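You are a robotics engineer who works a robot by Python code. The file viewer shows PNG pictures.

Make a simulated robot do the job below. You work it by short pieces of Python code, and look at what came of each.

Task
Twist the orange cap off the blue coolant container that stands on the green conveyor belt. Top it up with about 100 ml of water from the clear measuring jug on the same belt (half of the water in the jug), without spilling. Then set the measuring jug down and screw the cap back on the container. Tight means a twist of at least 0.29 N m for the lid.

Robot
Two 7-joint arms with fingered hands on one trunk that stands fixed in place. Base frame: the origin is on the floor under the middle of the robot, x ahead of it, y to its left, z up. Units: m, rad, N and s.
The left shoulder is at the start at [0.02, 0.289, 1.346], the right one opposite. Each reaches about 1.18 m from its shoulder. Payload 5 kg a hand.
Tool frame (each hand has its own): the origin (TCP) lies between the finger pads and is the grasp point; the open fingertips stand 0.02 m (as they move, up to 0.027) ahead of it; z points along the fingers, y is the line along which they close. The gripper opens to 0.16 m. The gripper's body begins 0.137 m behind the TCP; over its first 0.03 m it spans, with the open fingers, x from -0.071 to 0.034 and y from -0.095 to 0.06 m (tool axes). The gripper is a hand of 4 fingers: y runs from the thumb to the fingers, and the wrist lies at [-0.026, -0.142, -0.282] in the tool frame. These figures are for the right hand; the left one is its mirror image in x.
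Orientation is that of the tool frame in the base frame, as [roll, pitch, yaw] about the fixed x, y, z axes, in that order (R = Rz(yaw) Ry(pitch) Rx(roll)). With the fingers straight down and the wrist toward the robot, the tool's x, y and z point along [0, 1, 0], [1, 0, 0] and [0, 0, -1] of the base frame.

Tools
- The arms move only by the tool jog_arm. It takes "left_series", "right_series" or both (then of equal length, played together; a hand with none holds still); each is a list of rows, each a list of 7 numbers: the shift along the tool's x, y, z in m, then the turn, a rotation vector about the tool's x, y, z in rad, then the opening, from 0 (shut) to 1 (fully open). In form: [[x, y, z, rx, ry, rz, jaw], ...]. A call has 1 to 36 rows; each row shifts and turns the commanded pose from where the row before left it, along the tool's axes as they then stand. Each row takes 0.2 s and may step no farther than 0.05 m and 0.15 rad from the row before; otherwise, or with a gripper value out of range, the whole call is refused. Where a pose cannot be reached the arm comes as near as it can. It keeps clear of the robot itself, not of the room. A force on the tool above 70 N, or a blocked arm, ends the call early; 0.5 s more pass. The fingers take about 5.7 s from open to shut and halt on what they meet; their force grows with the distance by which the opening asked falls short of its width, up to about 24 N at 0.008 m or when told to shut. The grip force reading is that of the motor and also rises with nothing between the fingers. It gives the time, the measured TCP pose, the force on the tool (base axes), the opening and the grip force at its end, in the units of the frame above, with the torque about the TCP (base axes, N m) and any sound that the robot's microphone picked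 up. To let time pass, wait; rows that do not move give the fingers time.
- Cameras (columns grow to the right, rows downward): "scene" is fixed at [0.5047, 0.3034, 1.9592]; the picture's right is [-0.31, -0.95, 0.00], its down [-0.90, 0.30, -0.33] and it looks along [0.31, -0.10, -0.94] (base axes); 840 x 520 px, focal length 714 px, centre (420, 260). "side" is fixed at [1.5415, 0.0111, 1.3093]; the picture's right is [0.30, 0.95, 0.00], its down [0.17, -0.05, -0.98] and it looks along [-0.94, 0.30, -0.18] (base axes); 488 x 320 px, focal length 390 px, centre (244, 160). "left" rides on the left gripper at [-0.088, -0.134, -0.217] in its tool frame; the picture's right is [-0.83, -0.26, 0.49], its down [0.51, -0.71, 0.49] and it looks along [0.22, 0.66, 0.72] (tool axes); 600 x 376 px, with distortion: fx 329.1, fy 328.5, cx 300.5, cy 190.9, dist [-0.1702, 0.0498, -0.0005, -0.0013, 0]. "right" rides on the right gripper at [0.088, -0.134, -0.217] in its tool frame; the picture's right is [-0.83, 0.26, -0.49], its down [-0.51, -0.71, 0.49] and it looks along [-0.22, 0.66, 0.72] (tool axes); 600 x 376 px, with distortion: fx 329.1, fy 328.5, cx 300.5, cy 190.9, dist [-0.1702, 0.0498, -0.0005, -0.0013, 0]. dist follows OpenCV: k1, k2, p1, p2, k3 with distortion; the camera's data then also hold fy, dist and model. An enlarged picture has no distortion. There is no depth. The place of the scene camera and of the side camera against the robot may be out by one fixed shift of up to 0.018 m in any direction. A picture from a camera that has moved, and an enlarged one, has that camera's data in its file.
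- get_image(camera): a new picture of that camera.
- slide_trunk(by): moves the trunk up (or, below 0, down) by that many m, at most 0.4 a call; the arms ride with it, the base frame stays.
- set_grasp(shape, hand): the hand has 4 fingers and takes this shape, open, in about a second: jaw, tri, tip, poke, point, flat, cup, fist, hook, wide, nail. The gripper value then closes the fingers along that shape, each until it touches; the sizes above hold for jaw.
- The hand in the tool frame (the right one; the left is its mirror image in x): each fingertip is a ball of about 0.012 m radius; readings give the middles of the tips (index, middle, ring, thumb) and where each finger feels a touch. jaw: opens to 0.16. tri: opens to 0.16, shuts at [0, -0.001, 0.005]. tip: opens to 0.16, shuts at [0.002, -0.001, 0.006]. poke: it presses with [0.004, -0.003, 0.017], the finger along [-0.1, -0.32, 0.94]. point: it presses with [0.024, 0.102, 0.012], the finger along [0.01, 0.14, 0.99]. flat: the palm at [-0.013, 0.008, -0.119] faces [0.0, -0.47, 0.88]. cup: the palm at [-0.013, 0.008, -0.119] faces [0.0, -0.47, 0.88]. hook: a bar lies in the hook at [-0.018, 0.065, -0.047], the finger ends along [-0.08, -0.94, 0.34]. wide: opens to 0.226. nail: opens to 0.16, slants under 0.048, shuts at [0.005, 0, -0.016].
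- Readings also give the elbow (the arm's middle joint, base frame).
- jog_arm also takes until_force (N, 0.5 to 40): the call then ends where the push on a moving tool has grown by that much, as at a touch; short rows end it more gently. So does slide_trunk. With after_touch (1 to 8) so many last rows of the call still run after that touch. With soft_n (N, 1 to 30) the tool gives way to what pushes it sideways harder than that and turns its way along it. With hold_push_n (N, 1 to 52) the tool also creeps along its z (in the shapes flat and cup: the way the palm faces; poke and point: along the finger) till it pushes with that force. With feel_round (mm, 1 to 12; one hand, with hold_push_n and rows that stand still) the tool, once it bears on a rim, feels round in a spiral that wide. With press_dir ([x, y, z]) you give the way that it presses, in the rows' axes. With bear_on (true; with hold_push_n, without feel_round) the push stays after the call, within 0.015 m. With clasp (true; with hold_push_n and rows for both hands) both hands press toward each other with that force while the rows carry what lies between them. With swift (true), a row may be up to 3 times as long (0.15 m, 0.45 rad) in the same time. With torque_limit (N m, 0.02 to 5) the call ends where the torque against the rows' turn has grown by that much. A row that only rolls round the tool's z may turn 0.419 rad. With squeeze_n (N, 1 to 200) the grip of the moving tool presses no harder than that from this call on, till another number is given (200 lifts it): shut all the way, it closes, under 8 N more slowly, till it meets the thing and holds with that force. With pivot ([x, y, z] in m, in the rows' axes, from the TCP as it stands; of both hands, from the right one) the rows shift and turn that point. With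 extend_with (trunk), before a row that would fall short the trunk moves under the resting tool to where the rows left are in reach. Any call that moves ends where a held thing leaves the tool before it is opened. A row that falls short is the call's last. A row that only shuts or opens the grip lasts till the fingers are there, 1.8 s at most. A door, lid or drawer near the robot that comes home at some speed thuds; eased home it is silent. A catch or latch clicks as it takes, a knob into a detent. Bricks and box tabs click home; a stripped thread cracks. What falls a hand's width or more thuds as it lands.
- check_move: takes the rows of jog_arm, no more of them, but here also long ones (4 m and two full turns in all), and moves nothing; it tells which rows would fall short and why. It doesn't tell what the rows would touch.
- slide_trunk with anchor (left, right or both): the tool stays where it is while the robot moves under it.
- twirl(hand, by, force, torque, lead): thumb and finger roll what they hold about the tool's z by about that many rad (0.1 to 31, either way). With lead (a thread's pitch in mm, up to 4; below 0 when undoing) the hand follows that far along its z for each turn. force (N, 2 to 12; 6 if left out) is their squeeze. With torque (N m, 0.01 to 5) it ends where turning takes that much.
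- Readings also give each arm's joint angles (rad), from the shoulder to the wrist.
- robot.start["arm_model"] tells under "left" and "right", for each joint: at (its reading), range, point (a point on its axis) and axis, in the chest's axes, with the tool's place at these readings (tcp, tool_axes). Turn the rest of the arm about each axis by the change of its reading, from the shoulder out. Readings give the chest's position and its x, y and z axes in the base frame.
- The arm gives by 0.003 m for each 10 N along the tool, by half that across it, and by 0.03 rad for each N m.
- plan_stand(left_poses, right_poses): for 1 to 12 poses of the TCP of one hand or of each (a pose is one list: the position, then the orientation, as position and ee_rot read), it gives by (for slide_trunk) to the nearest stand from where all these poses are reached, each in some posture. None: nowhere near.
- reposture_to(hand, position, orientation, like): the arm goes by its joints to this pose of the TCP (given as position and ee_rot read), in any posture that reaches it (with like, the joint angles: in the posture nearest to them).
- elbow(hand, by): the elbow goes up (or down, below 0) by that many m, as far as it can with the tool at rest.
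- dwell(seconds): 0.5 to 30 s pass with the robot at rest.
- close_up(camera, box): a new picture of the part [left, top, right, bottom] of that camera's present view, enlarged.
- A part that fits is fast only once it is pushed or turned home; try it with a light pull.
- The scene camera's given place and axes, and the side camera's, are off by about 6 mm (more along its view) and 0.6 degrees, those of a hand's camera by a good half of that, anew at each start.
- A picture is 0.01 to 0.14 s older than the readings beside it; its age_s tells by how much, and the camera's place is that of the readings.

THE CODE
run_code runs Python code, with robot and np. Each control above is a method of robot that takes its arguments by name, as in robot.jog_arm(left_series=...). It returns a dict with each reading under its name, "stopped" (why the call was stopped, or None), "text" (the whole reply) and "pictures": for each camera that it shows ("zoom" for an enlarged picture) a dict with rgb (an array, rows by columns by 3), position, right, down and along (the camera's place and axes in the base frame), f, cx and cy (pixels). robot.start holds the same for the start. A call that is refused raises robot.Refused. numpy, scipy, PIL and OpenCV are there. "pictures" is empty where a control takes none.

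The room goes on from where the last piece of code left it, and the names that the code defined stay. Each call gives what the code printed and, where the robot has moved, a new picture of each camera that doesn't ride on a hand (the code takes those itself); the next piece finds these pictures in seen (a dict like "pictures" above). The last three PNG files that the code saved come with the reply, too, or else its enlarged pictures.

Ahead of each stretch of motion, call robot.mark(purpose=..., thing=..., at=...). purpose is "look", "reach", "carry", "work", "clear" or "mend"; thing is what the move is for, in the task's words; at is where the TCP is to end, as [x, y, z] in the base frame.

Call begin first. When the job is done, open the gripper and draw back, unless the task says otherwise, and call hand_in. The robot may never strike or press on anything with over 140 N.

Request:
begin()

```text
The code runs in /workdir/runs/start0.
t: 0.0
left_position: [0.6291, 0.5388, 1.3166]
left_ee_rot: [3.141, 0.002, 1.572]
left_force: [-0.2, 0.2, -0.2]
left_wrist_torque: [0.0, -0.01, 0.02]
left_finger_gap: 0.1596
left_grip_force: 0.0
left_shape: jaw
left_fingertips: [[-0.0109, 0.0918, 0.0053], [0.0193, 0.092, 0.0064], [0.0484, 0.0931, -0.0002], [0.0, -0.0929, 0.0023]]
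left_joint angles: [2.58, -0.225, -0.981, 1.798, -1.841, 1.021, 1.752]
left_elbow: [0.2763, 0.2144, 1.711]
right_position: [0.7918, -0.1111, 1.3411]
right_ee_rot: [-3.14, 0.0, 1.573]
right_force: [-0.4, 0.2, 0.2]
right_wrist_torque: [-0.05, 0.0, 0.0]
right_finger_gap: 0.1595
right_grip_force: 0.0
right_shape: jaw
right_fingertips: [[0.0113, 0.0906, 0.0047], [-0.0185, 0.0924, 0.0058], [-0.0478, 0.0931, -0.0001], [-0.0001, -0.0928, 0.0042]]
right_joint angles: [2.667, -0.051, 0.284, 1.428, -0.398, -0.639, 0.496]
right_elbow: [0.2521, -0.2563, 1.7297]
trunk travel left (down, up): [-0.347, 0.343]
chest position: [0.0101, 0.0032, 1.3454]
chest axes: [[1.0, 0.0004, -0.0075], [-0.0004, 1.0, -0.0016], [0.0075, 0.0016, 1.0]]
at 0 s; pictures: scene, side
```

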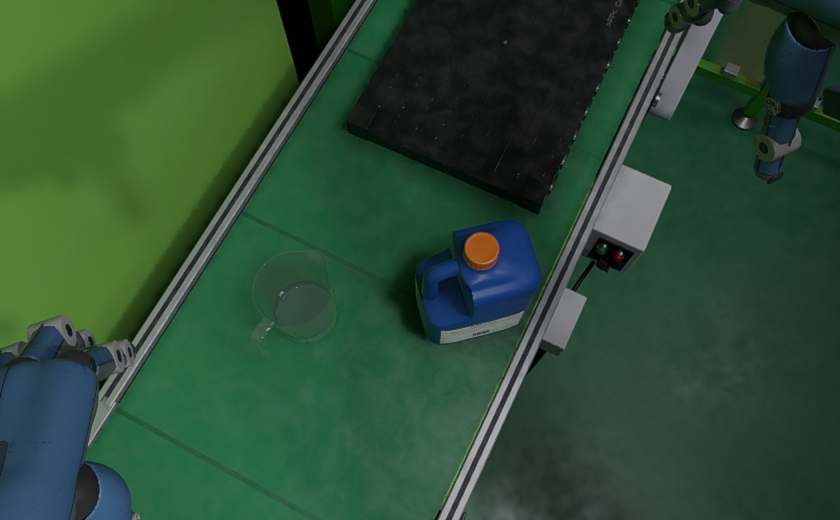

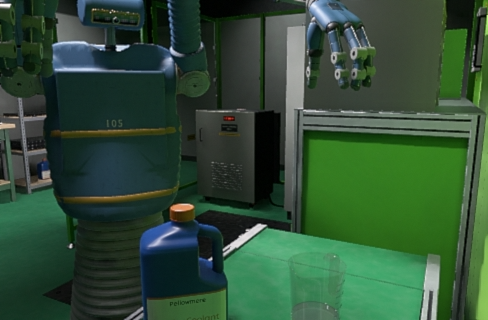

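```python
import numpy as np, json
from PIL import Image
print(robot.start.keys())
for k,v in robot.start['pictures'].items():
    print(k,{a:b for a,b in v.items() if a!='rgb'})
print(robot.start['arm_model'])
P={}
def save(p,name):
    Image.fromarray(np.asarray(p['rgb']).astype(np.uint8)).save(name)
def cu(cam,box,name):
    r=robot.close_up(camera=cam,box=box)
    p=r['pictures']['zoom']; P[name]=p; save(p,name+'.png')
    print(name,p['rgb'].shape,{a:b for a,b in p.items() if a!='rgb'})
    return p
cu('scene',[400,205,560,355],'sc_can')
cu('scene',[230,230,360,360],'sc_jug')
cu('side',[120,190,260,320],'si_can')
```

```text
dict_keys(['stopped', 'text', 't', 'left_position', 'left_ee_rot', 'left_force', 'left_wrist_torque', 'left_finger_gap', 'left_grip_force', 'left_shape', 'left_fingertips', 'left_joint angles', 'left_elbow', 'right_position', 'right_ee_rot', 'right_force', 'right_wrist_torque', 'right_finger_gap', 'right_grip_force', 'right_shape', 'right_fingertips', 'right_joint angles', 'right_elbow', 'trunk travel left (down, up)', 'chest position', 'chest axes', 'pictures', 'arm_model'])
scene {'position': array([0.5047, 0.3034, 1.9592]), 'right': array([-0.3149, -0.9491,  0.    ]), 'down': array([-0.8956,  0.2971, -0.3312]), 'along': array([ 0.3143, -0.1043, -0.9436]), 'f': 714.3, 'cx': 420.0, 'cy': 260.0, 'age_s': 0.021}
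right {'position': array([ 0.6601, -0.0215,  1.5577]), 'right': array([ 0.2605, -0.834 ,  0.4864]), 'down': array([-0.7091, -0.5072, -0.4898]), 'along': array([ 0.6552, -0.2174, -0.7234]), 'f': 329.1, 'cx': 300.5, 'cy': 190.9, 'fy': 328.5, 'dist': array([-0.1702,  0.0498, -0.0005, -0.0013,  0.    ]), 'model': 'radial', 'age_s': 0.025}
left {'position': array([0.4965, 0.4507, 1.5332]), 'right': array([-0.2592, -0.8349, -0.4855]), 'down': array([-0.7093,  0.5058, -0.4909]), 'along': array([ 0.6554,  0.2171, -0.7233]), 'f': 329.1, 'cx': 300.5, 'cy': 190.9, 'fy': 328.5, 'dist': array([-0.1702,  0.0498, -0.0005, -0.0013,  0.    ]), 'model': 'radial', 'age_s': 0.044}
side {'position': array([1.5415, 0.0111, 1.3093]), 'right': array([0.3004, 0.9538, 0.    ]), 'down': array([ 0.1718, -0.0541, -0.9836]), 'along': array([-0.9382,  0.2955, -0.1801]), 'f': 389.9, 'cx': 244.0, 'cy': 160.0, 'age_s': 0.048}
{'left': {'at': [2.5789, -0.22585, -0.98018, 1.79734, -1.84097, 1.02119, 1.75144], 'range': [[-1.15192, 2.96706], [-0.40143, 2.56563], [-2.56563, 2.56563], [0.03491, 2.51327], [-2.86234, 2.86234], [-2.00713, 2.00713], [-3.00197, 3.00197]], 'point': [[0.0099, 0.206, 0.0014], [0.0099, 0.2869, 0.0015], [0.0789, 0.2566, 0.1125], [0.2595, 0.2142, 0.367], [0.3396, 0.3238, 0.3521], [0.4634, 0.5594, 0.2632], [0.4972, 0.5595, 0.2197]], 'axis': [[0.0, -1.0, -0.0016], [-0.8498, -0.0009, 0.5272], [-0.5138, 0.2253, -0.8278], [-0.64, 0.5419, 0.5447], [-0.4413, -0.8396, 0.3167], [-0.777, 0.181, -0.6029], [-0.6133, -0.0018, 0.7899]], 'slides': [False, False, False, False, False, False, False], 'tcp': [0.6099, 0.5337, -0.0167], 'tool_axes': [[0.0, 1.0, 0.0022], [0.9999, 0.0, 0.0144], [0.0144, 0.0022, -0.9999]]}, 'right': {'at': [2.66756, -0.05061, 0.28431, 1.4275, -0.39828, -0.63931, 0.4955], 'range':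 [[-1.15192, 2.96706], [-0.40143, 2.56563], [-2.56563, 2.56563], [0.03491, 2.51327], [-2.86234, 2.86234], [-2.00713, 2.00713], [-3.00197, 3.00197]], 'point': [[0.0099, -0.2104, 0.0007], [0.0099, -0.2913, 0.0005], [0.0702, -0.2847, 0.1202], [0.2403, -0.2596, 0.3841], [0.3712, -0.2216, 0.3757], [0.6256, -0.1417, 0.2881], [0.6593, -0.1415, 0.2446]], 'axis': [[0.0, -1.0, -0.0016], [0.8932, 0.0007, -0.4498], [0.4492, 0.0491, 0.8921], [-0.2723, 0.9585, 0.0844], [0.9063, 0.2849, -0.312], [0.3763, -0.8802, 0.2892], [0.6126, 0.0022, -0.7904]], 'slides': [False, False, False, False, False, False, False], 'tcp': [0.7719, -0.1145, 0.0082], 'tool_axes': [[-0.0006, 1.0, 0.0024], [0.9999, 0.0005, 0.0136], [0.0136, 0.0024, -0.9999]]}}
sc_can (520, 840, 3) {'position': array([0.5047, 0.3034, 1.9592]), 'right': array([-0.3149, -0.9491,  0.    ]), 'down': array([-0.8956,  0.2971, -0.3312]), 'along': array([ 0.3143, -0.1043, -0.9436]), 'f': 2476.4, 'cx': 212.0, 'cy': 190.7, 'age_s': 0.021}
sc_jug (520, 840, 3) {'position': array([0.5047, 0.3034, 1.9592]), 'right': array([-0.3149, -0.9491,  0.    ]), 'down': array([-0.8956,  0.2971, -0.3312]), 'along': array([ 0.3143, -0.1043, -0.9436]), 'f': 2857.4, 'cx': 920.0, 'cy': 120.0, 'age_s': 0.021}
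si_can (320, 488, 3) {'position': array([1.5415, 0.0111, 1.3093]), 'right': array([0.3004, 0.9538, 0.    ]), 'down': array([ 0.1718, -0.0541, -0.9836]), 'along': array([-0.9382,  0.2955, -0.1801]), 'f': 959.8, 'cx': 376.9, 'cy': -73.8, 'age_s': 0.048}
at 0 s; pictures: sc_can.png, sc_jug.png, si_can.png
```

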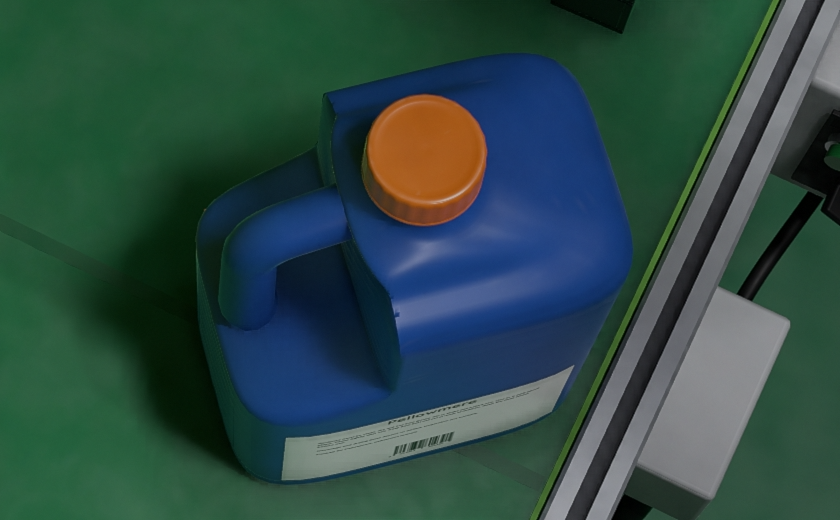

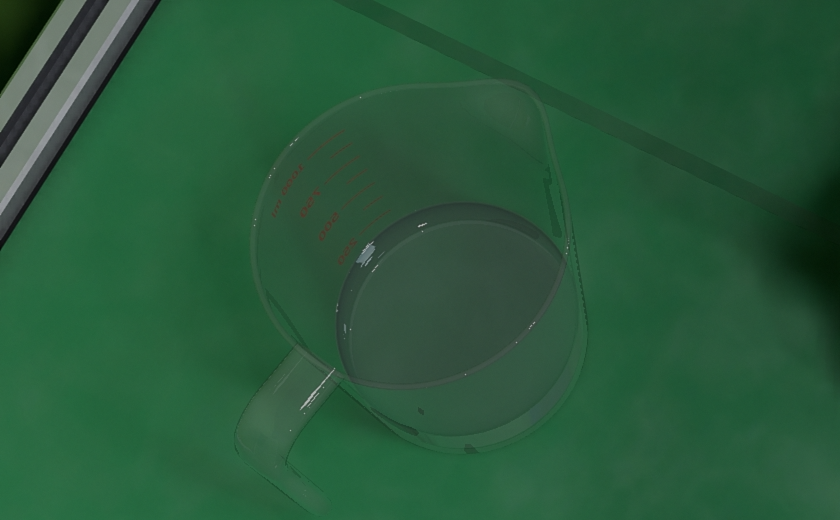

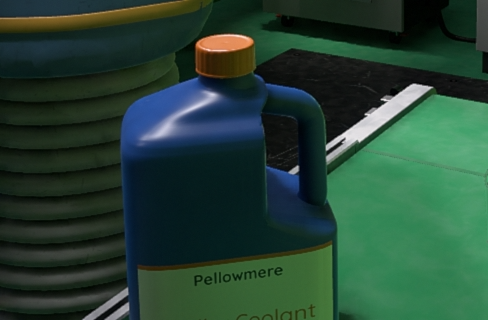

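```python
def big(p,name,s=2):
    im=Image.fromarray(np.asarray(p['rgb']).astype(np.uint8)); im=im.resize((im.width*s,im.height*s),Image.LANCZOS); im.save(name)
for c in ['left','right']:
    P[c+'0']=robot.start['pictures'][c]; big(P[c+'0'],c+'0.png')
p=cu('side',[270,240,370,320],'si_jug'); big(p,'si_jug.png')
```

```text
si_jug (320, 488, 3) {'position': array([1.5415, 0.0111, 1.3093]), 'right': array([0.3004, 0.9538, 0.    ]), 'down': array([ 0.1718, -0.0541, -0.9836]), 'along': array([-0.9382,  0.2955, -0.1801]), 'f': 1559.7, 'cx': -60.0, 'cy': -320.0, 'age_s': 0.048}
at 0 s; pictures: left0.png, right0.png, si_jug.png
```

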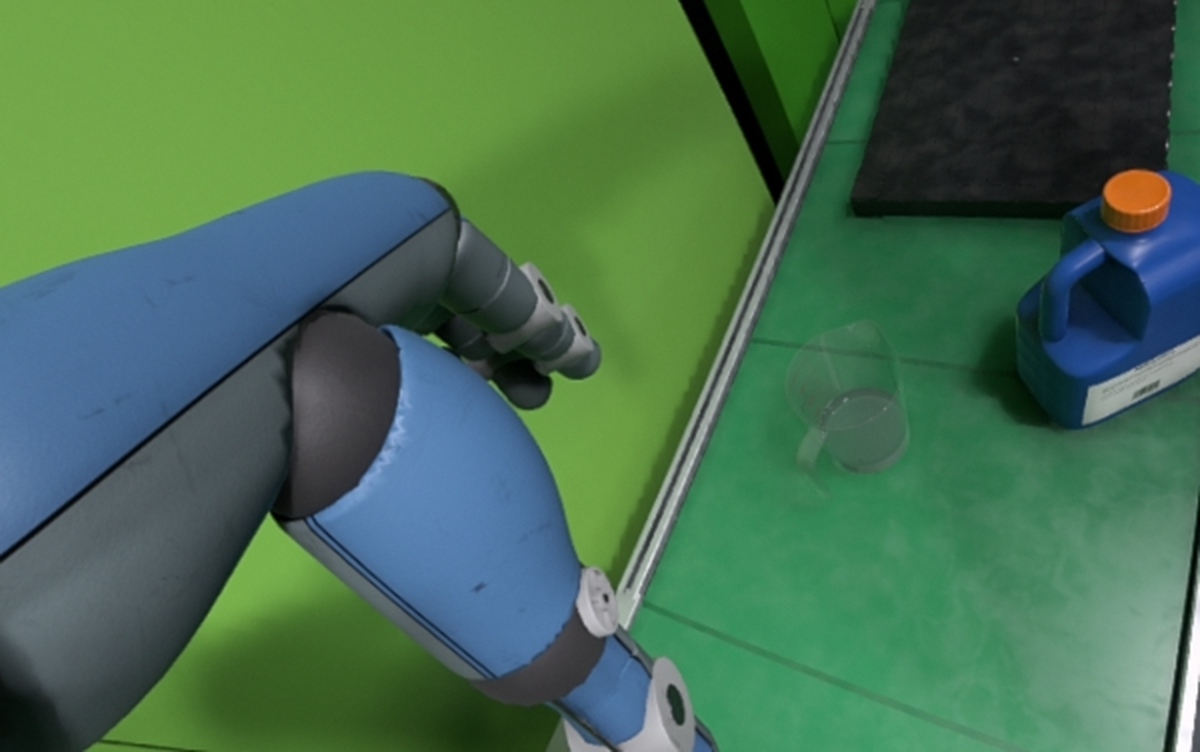

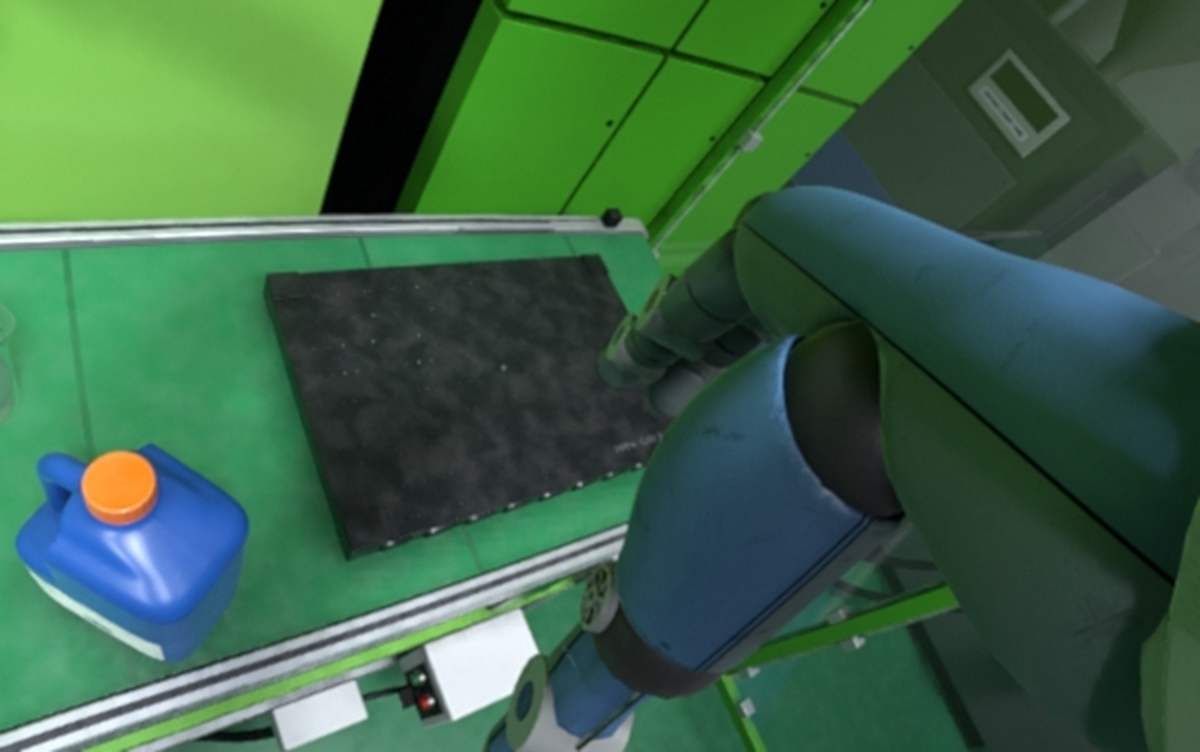

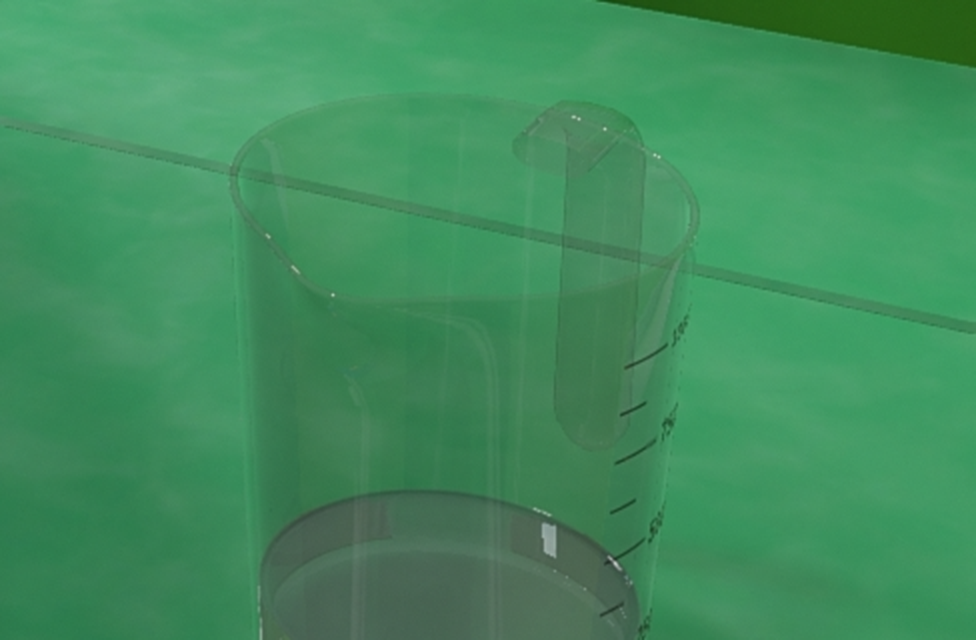

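```python
import cv2
from scipy.spatial.transform import Rotation as Rot
from scipy.optimize import least_squares
def ray(p,u,v):
    if 'dist' in p and p.get('dist') is not None:
        K=np.array([[p['f'],0,p['cx']],[0,p.get('fy',p['f']),p['cy']],[0,0,1]])
        x,y=cv2.undistortPointsIter(np.array([[[u,v]]],float),K,np.array(p['dist']),None,None,(3,100,1e-9))[0,0]
    else:
        x=(u-p['cx'])/p['f']; y=(v-p['cy'])/p.get('fy',p['f'])
    d=x*np.array(p['right'])+y*np.array(p['down'])+np.array(p['along'])
    return np.array(p['position']),d/np.linalg.norm(d)
def proj(p,X):
    X=np.atleast_2d(X)-np.array(p['position'])
    z=X@p['along']; x=X@p['right']/z; y=X@p['down']/z
    if 'dist' in p and p.get('dist') is not None:
        k1,k2,p1,p2,k3=p['dist']; r2=x*x+y*y; s=1+k1*r2+k2*r2**2+k3*r2**3
        x,y=x*s+2*p1*x*y+p2*(r2+2*x*x), y*s+p1*(r2+2*y*y)+2*p2*x*y
    return np.c_[x*p['f']+p['cx'],y*p.get('fy',p['f'])+p['cy']]
def tri(obs):
    A=np.zeros((3,3));b=np.zeros(3);R=[]
    for p,u,v in obs:
        o,d=ray(p,u,v);M=np.eye(3)-np.outer(d,d);A+=M;b+=M@o;R.append((o,M))
    X=np.linalg.solve(A,b)
    return X,[round(float(np.linalg.norm(M@(X-o))),4) for o,M in R]
def onz(p,u,v,z):
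    o,d=ray(p,u,v); return o+d*(z-o[2])/d[2]
p=cu('left',[490,70,600,225],'l_can');big(p,'l_can.png')
p=cu('left',[375,150,475,255],'l_jug');big(p,'l_jug.png')
p=cu('right',[0,210,140,340],'r_can');big(p,'r_can.png')
```

```text
l_can (377, 600, 3) {'position': array([0.4965, 0.4507, 1.5332]), 'right': array([-0.2592, -0.8349, -0.4855]), 'down': array([-0.7093,  0.5058, -0.4909]), 'along': array([ 0.6554,  0.2171, -0.7233]), 'f': 688.5, 'cx': -152.1, 'cy': 293.9, 'age_s': 0.044}
l_jug (377, 600, 3) {'position': array([0.4965, 0.4507, 1.5332]), 'right': array([-0.2592, -0.8349, -0.4855]), 'down': array([-0.7093,  0.5058, -0.4909]), 'along': array([ 0.6554,  0.2171, -0.7233]), 'f': 1112.9, 'cx': -140.2, 'cy': 146.0, 'age_s': 0.044}
r_can (377, 600, 3) {'position': array([ 0.6601, -0.0215,  1.5577]), 'right': array([ 0.2605, -0.834 ,  0.4864]), 'down': array([-0.7091, -0.5072, -0.4898]), 'along': array([ 0.6552, -0.2174, -0.7234]), 'f': 806.7, 'cx': 881.1, 'cy': -49.1, 'age_s': 0.025}
at 0 s; pictures: l_can.png, l_jug.png, r_can.png
```

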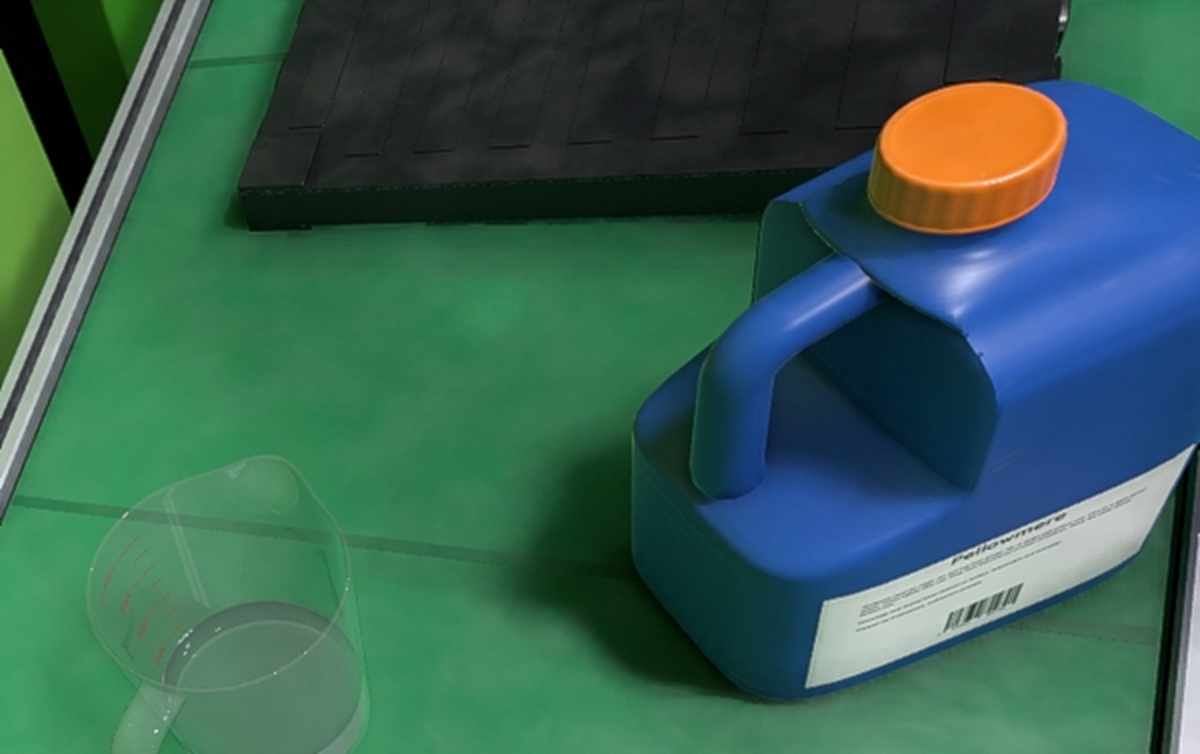

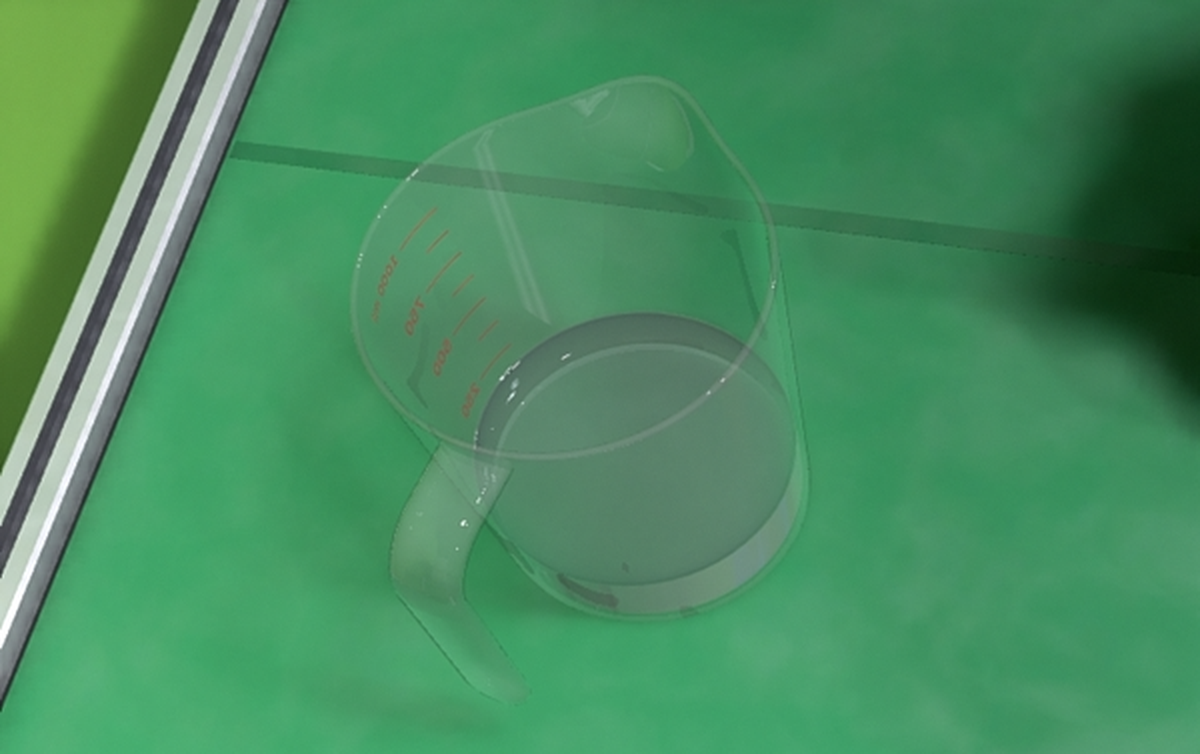

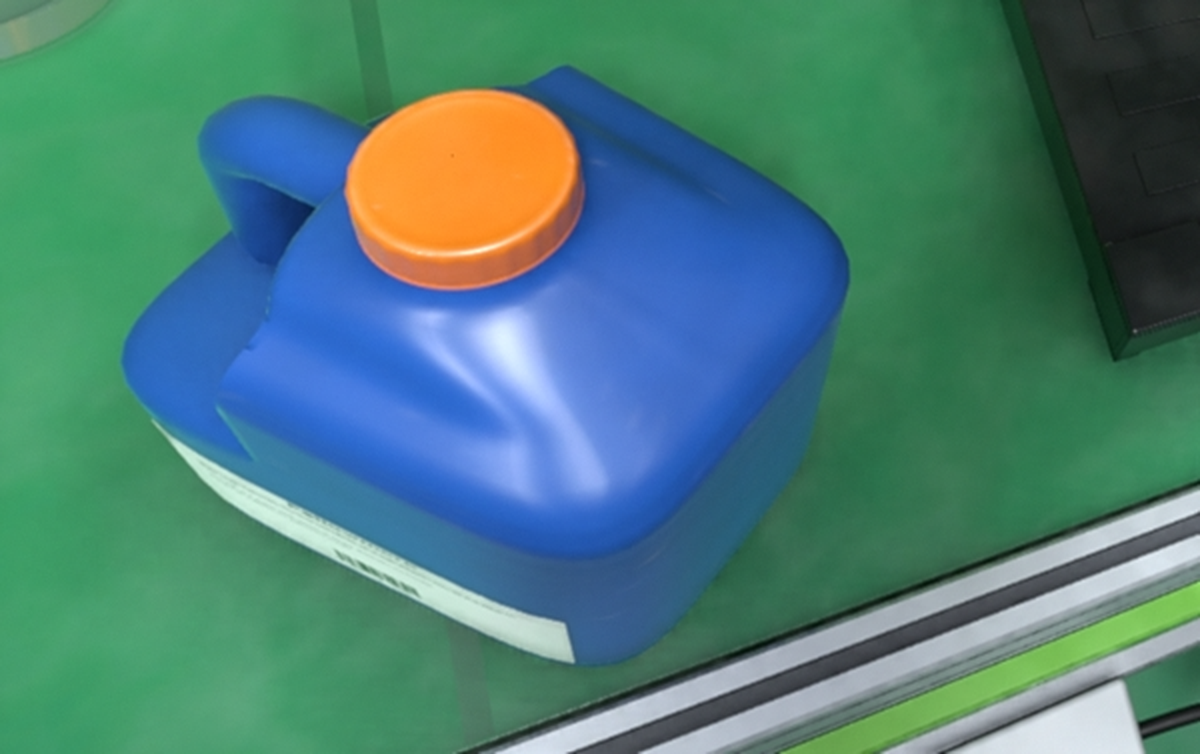

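```python
sc,si,lc,rc=P['sc_can'],P['si_can'],P['l_can'],P['r_can']
obs=[(sc,427,150),(si,225,42.5),(lc,971/2,135/2),(rc,463/2,172/2)]
print('cap top',tri(obs))
import itertools
for a,b in itertools.combinations(range(4),2): print(a,b,tri([obs[a],obs[b]]))
print('label BL',tri([(sc,282,480),(lc,806/2,688/2)]))
print('label TL',tri([(sc,286,437),(lc,822/2,601/2),(rc,152/2,420/2)]))
print('label TR',tri([(sc,574,366),(lc,1194/2,445/2),(rc,566/2,624/2)]))
print('label BR',tri([(sc,555,411),(lc,1138/2,555/2),(rc,574/2,662/2)]))
print('notch bottom near',tri([(sc,393,391),(lc,972/2,492/2),(rc,251/2,458/2)]))
sj,ij,lj=P['sc_jug'],P['si_jug'],P['l_jug']
print('spout',tri([(sj,522,83),(ij,345/2,298/2),(lj,660/2,77/2)]))
print('handle tip',tri([(sj,322,512),(ij,595/2,450/2),(lj,517/2,700/2)]))
s0=robot.start['pictures']['scene'];l0=P['left0'];r0=P['right0']
print('slab corner top L',tri([(s0,347,121),(lc,238/2,190/2),(r0,268/2,275/2)]))
print('slab corner bot R',tri([(sc,622,33),(rc,1117/2,360/2)]))
print('seam left',tri([(s0,243,212),(lj,230/2,150/2),(r0,66/2,251/2)]))
```

```text
cap top (array([0.78967057, 0.12307457, 1.07644948]), [0.0011, 0.0044, 0.0012, 0.004])
0 1 (array([0.78862269, 0.12083831, 1.0753782 ]), [0.0021, 0.0021])
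0 2 (array([0.78964448, 0.12318307, 1.07501987]), [0.0007, 0.0007])
0 3 (array([0.78798644, 0.12456772, 1.08324479]), [0.0015, 0.0015])
1 2 (array([0.79033946, 0.1206719 , 1.07505481]), [0.0024, 0.0024])
1 3 (array([0.79061346, 0.12235884, 1.07758418]), [0.004, 0.004])
2 3 (array([0.78968178, 0.12584773, 1.07821269]), [0.0013, 0.0013])
label BL (array([0.73731602, 0.19296623, 0.8275547 ]), [0.0015, 0.0015])
label TL (array([0.73894031, 0.19337353, 0.90674927]), [0.002, 0.001, 0.0011])
label TR (array([0.72935408, 0.06376489, 0.90926524]), [0.0026, 0.0006, 0.003])
label BR (array([0.72853008, 0.06371812, 0.83033149]), [0.0039, 0.0015, 0.0039])
notch bottom near (array([0.73225557, 0.15051555, 0.95698786]), [0.0023, 0.0009, 0.0025])
spout (array([0.90336766, 0.32933543, 0.94892361]), [0.0009, 0.0011, 0.001])
handle tip (array([0.8019023 , 0.45951986, 0.83130954]), [0.0041, 0.0036, 0.0023])
slab corner top L (array([1.16081754, 0.22279397, 0.85385879]), [0.0018, 0.0023, 0.0006])
slab corner bot R (array([ 0.89928716, -0.04092766,  0.82654854]), [0.0025, 0.0025])
seam left (array([1.06956563, 0.44288114, 0.81068081]), [0.0014, 0.0034, 0.0023])
at 0 s; pictures: none, as the robot has not moved
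```

```python
p=cu('side',[150,195,231,248],'si_cap');big(p,'si_cap.png')
p=cu('scene',[420,208,560,294],'sc_cap')
p=cu('side',[275,244,356,297],'si_jugtop');big(p,'si_jugtop.png')
```

```text
si_cap (320, 488, 3) {'position': array([1.5415, 0.0111, 1.3093]), 'right': array([0.3004, 0.9538, 0.    ]), 'down': array([ 0.1718, -0.0541, -0.9836]), 'along': array([-0.9382,  0.2955, -0.1801]), 'f': 2349.1, 'cx': 566.3, 'cy': -210.5, 'age_s': 0.048}
sc_cap (520, 840, 3) {'position': array([0.5047, 0.3034, 1.9592]), 'right': array([-0.3149, -0.9491,  0.    ]), 'down': array([-0.8956,  0.2971, -0.3312]), 'along': array([ 0.3143, -0.1043, -0.9436]), 'f': 4286.1, 'cx': 0.0, 'cy': 314.0, 'age_s': 0.021}
si_jugtop (320, 488, 3) {'position': array([1.5415, 0.0111, 1.3093]), 'right': array([0.3004, 0.9538, 0.    ]), 'down': array([ 0.1718, -0.0541, -0.9836]), 'along': array([-0.9382,  0.2955, -0.1801]), 'f': 2349.1, 'cx': -186.8, 'cy': -505.7, 'age_s': 0.048}
at 0 s; pictures: si_cap.png, sc_cap.png, si_jugtop.png
```

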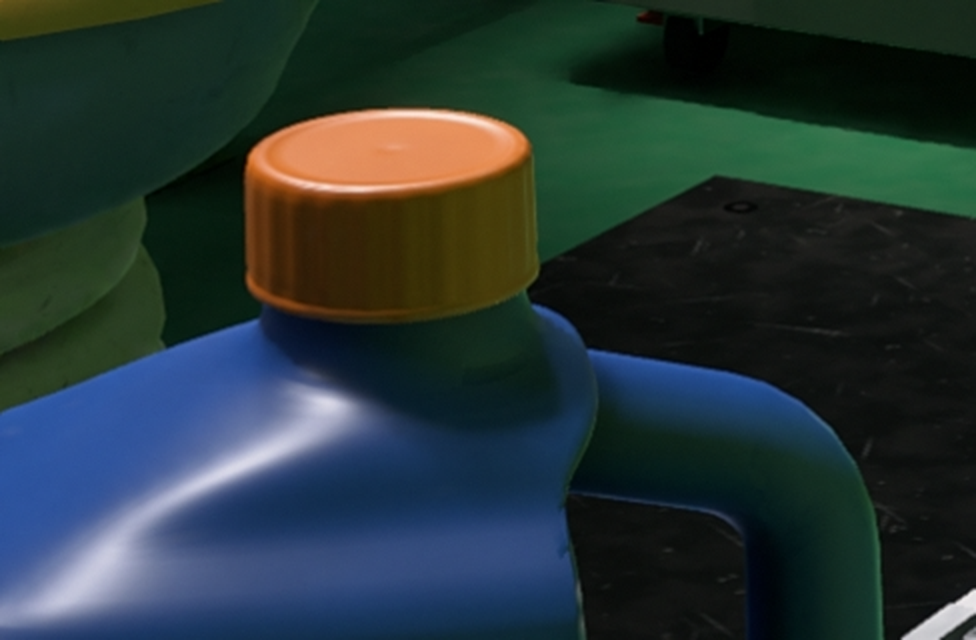

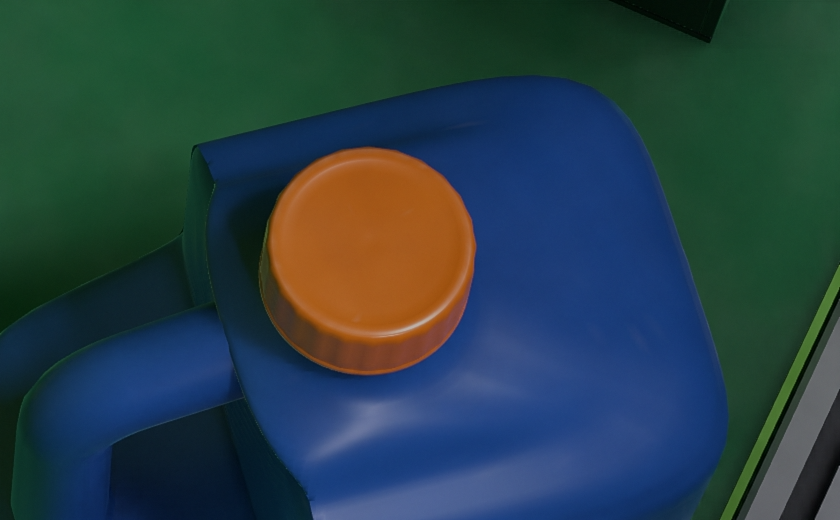

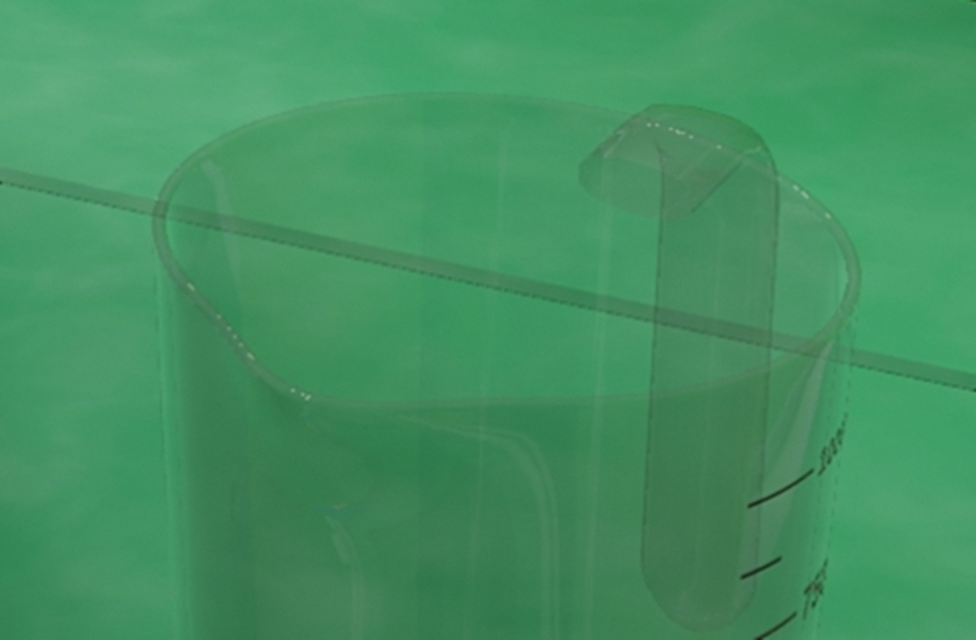

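```python
it=P['si_jugtop']
rim_s=[(252,240),(256,205),(270,174),(294,141),(325,114),(258,280),(275,322),(305,355),(345,378),(400,386),(466,375),(517,343),(545,308)]
rim_l=[(354,300),(361,258),(382,210),(413,174),(360,345),(385,395),(430,432),(480,452),(540,458),(600,448),(660,424),(708,393),(750,345),(772,287)]
rim_l=[(a/2,b/2) for a,b in rim_l]
rim_i=[(159,220),(175,178),(230,135),(320,105),(440,94),(560,104),(720,147),(800,193),(840,235),(854,280),(835,330),(780,365)]
rim_i=[(a/2,b/2) for a,b in rim_i]
def fitcirc(sets,x0,zfix=None):
    def res(x):
        z=x[2] if zfix is None else zfix
        return np.array([np.linalg.norm(onz(p,u,v,z)[:2]-x[:2])-x[3] for p,pts in sets for u,v in pts])
    r=least_squares(res,x0); 
    if zfix is not None: r.x[2]=zfix
    return r.x.round(4),np.std(r.fun).round(4)
print('rim',fitcirc([(sj,rim_s),(lj,rim_l),(it,rim_i)],[0.86,0.38,0.95,0.06]))
for s in [(sj,rim_s),(lj,rim_l),(it,rim_i)]: print(fitcirc([s],[0.86,0.38,0.95,0.06],0.952))
base_s=[(587,345),(580,385),(555,420),(515,445),(470,455),(425,448),(390,428)]
base_l=[(a/2,b/2) for a,b in [(810,485),(795,545),(750,592),(690,616),(630,620),(570,606),(530,578)]]
print('base',fitcirc([(sj,base_s),(lj,base_l)],[0.86,0.38,0.81,0.05]))
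for s in [(sj,base_s),(lj,base_l)]: print(fitcirc([s],[0.86,0.38,0.95,0.06],0.813))
wat_s=[(337,318),(345,275),(375,235),(420,209),(470,202),(520,215),(555,245),(577,310),(565,372),(530,412),(470,436),(420,431)]
wat_l=[(a/2,b/2) for a,b in [(476,440),(490,390),(530,348),(585,320),(645,312),(710,324),(765,362),(795,430),(785,495),(740,550),(680,578),(620,585),(560,572)]]
wat_i=[(a/2,b/2) for a,b in [(262,570),(290,528),(350,500),(430,490),(510,502),(580,530),(625,570),(638,610)]]
print('water',fitcirc([(sj,wat_s),(lj,wat_l),(ij,wat_i)],[0.86,0.38,0.83,0.05]))
for s in [(sj,wat_s),(lj,wat_l),(ij,wat_i)]: print(fitcirc([s],[0.86,0.38,0.95,0.06],0.838))
print('handle root',tri([(sj,316,362),(it,637/2,180/2),(lj,478/2,452/2)]))
print('handle bend',tri([(sj,262,440),(it,715/2,135/2),(lj,428/2,570/2)]))
for z in (0.948,0.952):
  print([onz(p,u,v,z).round(4) for p,u,v in [(sj,522,83),(it,325/2,402/2),(lj,660/2,77/2)]])
for p,pts in [(sj,[(360,97),(400,87),(450,83),(490,80),(510,80),(528,87),(541,103),(550,140),(562,195),(569,235)]),(lj,[(a/2,b/2) for a,b in [(470,135),(540,108),(600,86),(635,77),(660,78),(685,95),(715,135),(750,185),(772,235)]]),(it,[(a/2,b/2) for a,b in [(190,288),(235,340),(270,378),(305,397),(360,405),(450,403),(560,398),(680,388)]])]:
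    print(np.array([onz(p,u,v,0.952)[:2] for u,v in pts]).round(4).tolist())
```

```text
rim (array([0.8599, 0.3851, 0.9499, 0.0587]), np.float64(0.0013))
(array([0.8573, 0.384 , 0.952 , 0.0583]), np.float64(0.0003))
(array([0.8597, 0.3868, 0.952 , 0.0581]), np.float64(0.0004))
(array([0.8644, 0.3825, 0.952 , 0.0591]), np.float64(0.0005))
base (array([0.8536, 0.3844, 0.8229, 0.0502]), np.float64(0.0016))
(array([0.8525, 0.3831, 0.813 , 0.0481]), np.float64(0.0005))
(array([0.8584, 0.3857, 0.813 , 0.0496]), np.float64(0.0004))
water (array([0.8602, 0.3851, 0.8355, 0.0496]), np.float64(0.0018))
(array([0.8566, 0.3846, 0.838 , 0.0495]), np.float64(0.0006))
(array([0.861 , 0.3856, 0.838 , 0.0497]), np.float64(0.0004))
(array([0.8644, 0.3836, 0.838 , 0.0492]), np.float64(0.0005))
handle root (array([0.82631976, 0.43078881, 0.93955911]), [0.0015, 0.0004, 0.0015])
handle bend (array([0.8046724 , 0.4590336 , 0.93477136]), [0.0016, 0.0006, 0.001])
[array([0.9028, 0.3293, 0.948 ]), array([0.9025, 0.3307, 0.948 ]), array([0.9046, 0.3281, 0.948 ])]
[array([0.9012, 0.3292, 0.952 ]), array([0.9096, 0.3271, 0.952 ]), array([0.9018, 0.329 , 0.952 ])]
[[0.9149, 0.3883], [0.9141, 0.3731], [0.9097, 0.3548], [0.9061, 0.3403], [0.9038, 0.3331], [0.8989, 0.3275], [0.8913, 0.3246], [0.8761, 0.3254], [0.854, 0.3271], [0.8383, 0.3289]]
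[[0.9179, 0.3825], [0.9137, 0.3614], [0.9097, 0.3438], [0.9063, 0.3345], [0.9015, 0.3292], [0.8919, 0.3268], [0.8748, 0.3275], [0.8545, 0.3289], [0.8371, 0.3329]]
[[0.8661, 0.3232], [0.8857, 0.3225], [0.8995, 0.3223], [0.9071, 0.3248], [0.9122, 0.332], [0.9159, 0.346], [0.9197, 0.3636], [0.9224, 0.3837]]
at 0 s; pictures: none, as the robot has not moved
```

```python
from PIL import ImageDraw
def overlay(p,curves,name,s=2):
    im=Image.fromarray(np.asarray(p['rgb']).astype(np.uint8)); im=im.resize((int(im.width*s),int(im.height*s)),Image.LANCZOS)
    d=ImageDraw.Draw(im)
    for c,col in curves:
        uv=proj(p,c)*s
        if len(uv)==1: d.ellipse([uv[0,0]-3,uv[0,1]-3,uv[0,0]+3,uv[0,1]+3],outline=col)
        else: d.line([tuple(a) for a in uv],fill=col,width=1)
    im.save(name); return im
def circ(c,r,R=np.eye(3)):
    t=np.linspace(0,2*np.pi,60); return np.array(c)+np.c_[r*np.cos(t),r*np.sin(t),0*t]@R.T
C=np.array([0.7897,0.1238]); ca=np.radians(85.8)
el=np.array([np.cos(ca),np.sin(ca),0]); ew=np.array([np.sin(ca),-np.cos(ca),0])
def cpt(l,w,z): return np.r_[C,0]+l*el+w*ew+np.array([0,0,z])
def rrect(z,L=0.087,W=0.056,r=0.025):
    pts=[]
    for k,(a,b) in enumerate([(1,1),(-1,1),(-1,-1),(1,-1)]):
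        for t in np.linspace(k*np.pi/2,(k+1)*np.pi/2,8): pts.append(cpt(a*(L-r)+r*np.cos(t),b*(W-r)+r*np.sin(t),z))
    return np.array(pts+[pts[0]])
cv=[(rrect(0.815),'red'),(rrect(0.945),'yellow'),(rrect(1.005),'cyan'),(circ([*C,1.076],0.0235),'white'),(circ([*C,1.053],0.0245),'white')]
overlay(sc,cv,'a.png',1.3);overlay(lc,cv,'b.png');overlay(si,cv,'c.png')
def onplane(p,u,v,pt,n):
    o,d=ray(p,u,v); return o+d*((pt-o)@n)/(d@n)
for u,v in [(268,86),(300,90),(322,108),(327,150),(328,203),(298,200),(297,120),(264,114),(197,79),(160,90),(132,104),(121,135),(337,225),(225,42.5)]:
    X=onplane(si,u,v,cpt(0,0,1),ew); print((u,v),round((X-cpt(0,0,0))@el,4),round(X[2],4))
for u,v in [(243,212),(118,407),(350,47),(440,520),(595,185),(668,15),(300,80),(130,340)]:
    print((u,v),onz(s0,u,v,0.815).round(3))
```

```text
(268, 86) 0.029 1.0361
(300, 90) 0.0556 1.0304
(322, 108) 0.0741 1.013
(327, 150) 0.078 0.975
(328, 203) 0.0784 0.9265
(298, 200) 0.0525 0.9323
(297, 120) 0.0527 1.0042
(264, 114) 0.0252 1.012
(197, 79) -0.0285 1.0469
(160, 90) -0.0581 1.04
(132, 104) -0.0805 1.03
(121, 135) -0.0902 1.0046
(337, 225) 0.0861 0.9052
(225, 42.5) -0.0051 1.076
(243, 212) [1.067 0.441 0.815]
(118, 407) [0.802 0.708 0.815]
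(350, 47) [1.334 0.168 0.815]
(440, 520) [0.483 0.279 0.815]
(595, 185) [ 0.922 -0.16   0.815]
(668, 15) [ 1.211 -0.435  0.815]
(300, 80) [1.293 0.277 0.815]
(130, 340) [0.904 0.67  0.815]
at 0 s; pictures: a.png, b.png, c.png
```

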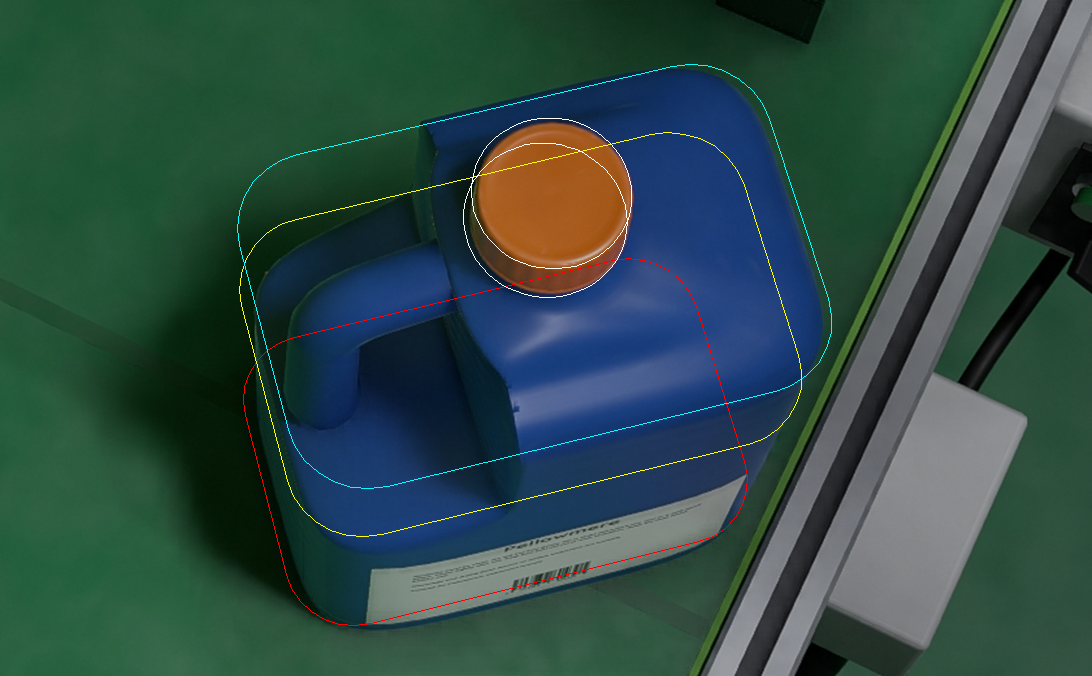

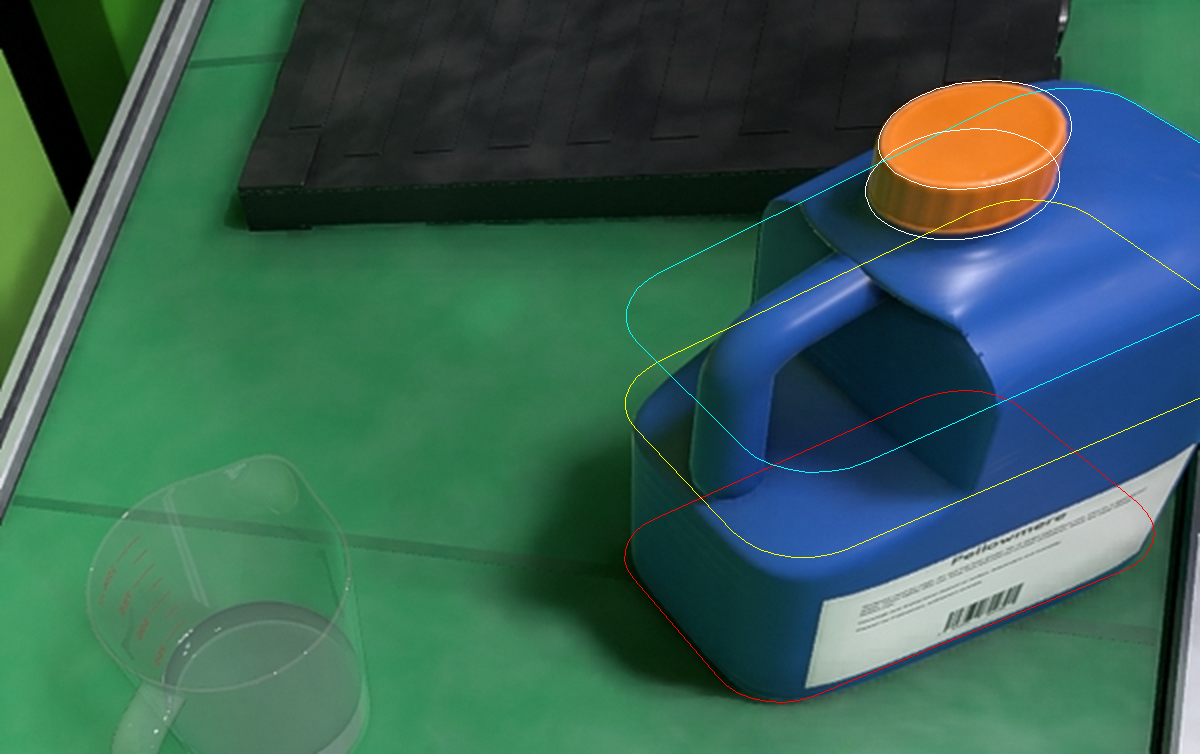

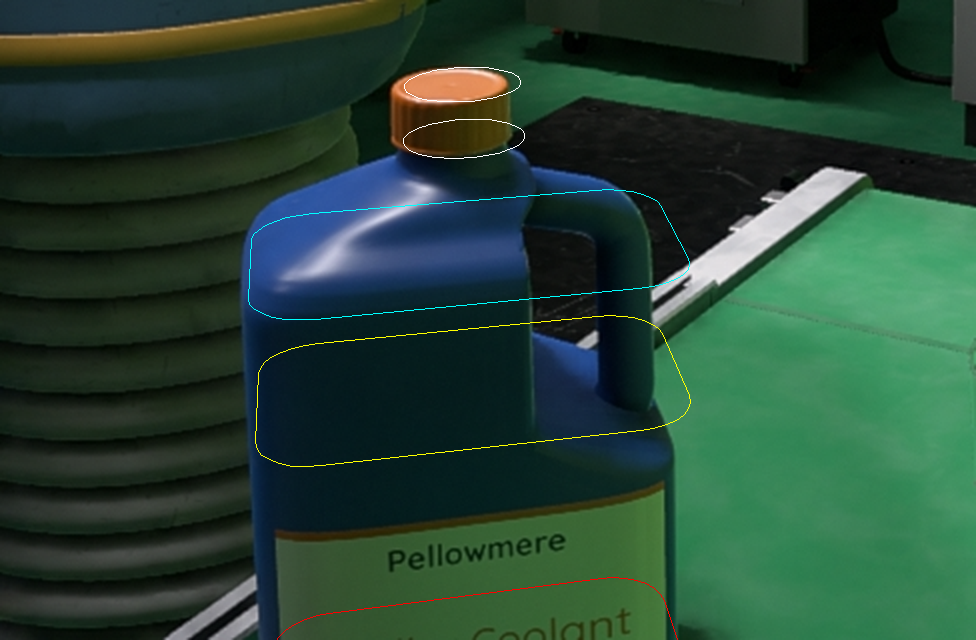

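```python
S=dict(robot.start)
def pose(h,r=None):
    r=r or S
    return np.array(r[h+'_position'],float),Rot.from_euler('xyz',r[h+'_ee_rot']).as_matrix()
def Rdown(hd):
    a=np.radians(hd); y=np.array([np.cos(a),np.sin(a),0]); z=np.array([0,0,-1.]); return np.c_[np.cross(y,z),y,z]
def Rside(hd,pitch):
    a=np.radians(hd);b=np.radians(pitch)
    z=np.array([np.cos(a)*np.cos(b),np.sin(a)*np.cos(b),-np.sin(b)]); y=np.array([-np.sin(a),np.cos(a),0]); return np.c_[np.cross(y,z),y,z]
def rows_from(p,R,seq):
    out=[]
    for q,Q,g in seq:
        q=np.array(q,float)
        out.append([*map(float,R.T@(q-p)),*map(float,Rot.from_matrix(R.T@Q).as_rotvec()),float(g)]); p,R=q,Q
    return out
cap=np.array([0.7897,0.1238,1.071])
for sgn in (1,-1):
    seq=[(cap+[0,0,0.1],Rdown(0),.5),(cap,Rdown(0),.5)]+[(cap,Rdown(sgn*a),.5) for a in range(15,271,15)]
    r=robot.check_move(right_series=rows_from(*pose('right'),seq)); print(sgn,r['text'])
print(r.keys())
J=np.array([0.860,0.385,0.0])
H=cpt(0.07,0,0.995)
seq=[(H+[-0.015,0.08,0.06],Rside(-80,30),.5),(H,Rside(-80,30),.5),(H+[-0.015,0.12,0.08],Rside(-80,30),.5),((0.80,0.465,0.98),Rside(-53,30),1),((0.86,0.385,0.89),Rside(-53,30),1),((0.85,0.37,1.0),Rside(-60,30),1),((0.79,0.26,1.08),Rside(-90,60),1),((0.79,0.213,1.14),Rside(-90,110),1)]
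r=robot.check_move(left_series=rows_from(*pose('left'),seq)); print(r['text'])
```

```text
1 right hand would fall short: row 9, 10, 11, 12, 13, 14, 15, 16, 17, 18, 19, 20 (row 9: the arm is stretched; short by 0.001 m and 0.087 rad; no clear posture reaches the last pose from here; it does with the tool turned by [0.367, -0.367, 0.0] rad about the base axes; with extend_with the robot looks for a place from which the rows are in reach)
right fingertips at the last pose, as now bent (base frame): [[0.8, 0.032, 1.067], [0.77, 0.031, 1.066], [0.741, 0.03, 1.072], [0.789, 0.216, 1.069]]
-1 right hand would fall short: row 7, 8, 9, 10, 11, 12, 13, 14, 15, 16, 17, 18, 19 (row 7: joint 2 at its end (1 is at the shoulder); short by 0.001 m and 0.297 rad; another posture of the arm reaches the last pose; with extend_with the robot looks for a place from which the rows are in reach)
right fingertips at the last pose, as now bent (base frame): [[0.778, 0.214, 1.067], [0.808, 0.215, 1.066], [0.837, 0.216, 1.072], [0.789, 0.03, 1.069]]
dict_keys(['stopped', 'text', 'right hand would fall short', 'right fingertips at the last pose, as now bent (base frame)', 'pictures'])
left hand would fall short: row 8 (row 8: joint 2, 7 at its end (1 is at the shoulder); short by 0.01 m and 0.105 rad; another posture of the arm reaches the last pose; with extend_with the robot looks for a place from which the rows are in reach)
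left fingertips at the last pose, as now bent (base frame): [[0.88, 0.202, 1.132], [0.881, 0.231, 1.142], [0.882, 0.256, 1.157], [0.696, 0.212, 1.138]]
at 0 s; pictures: scene, side
```

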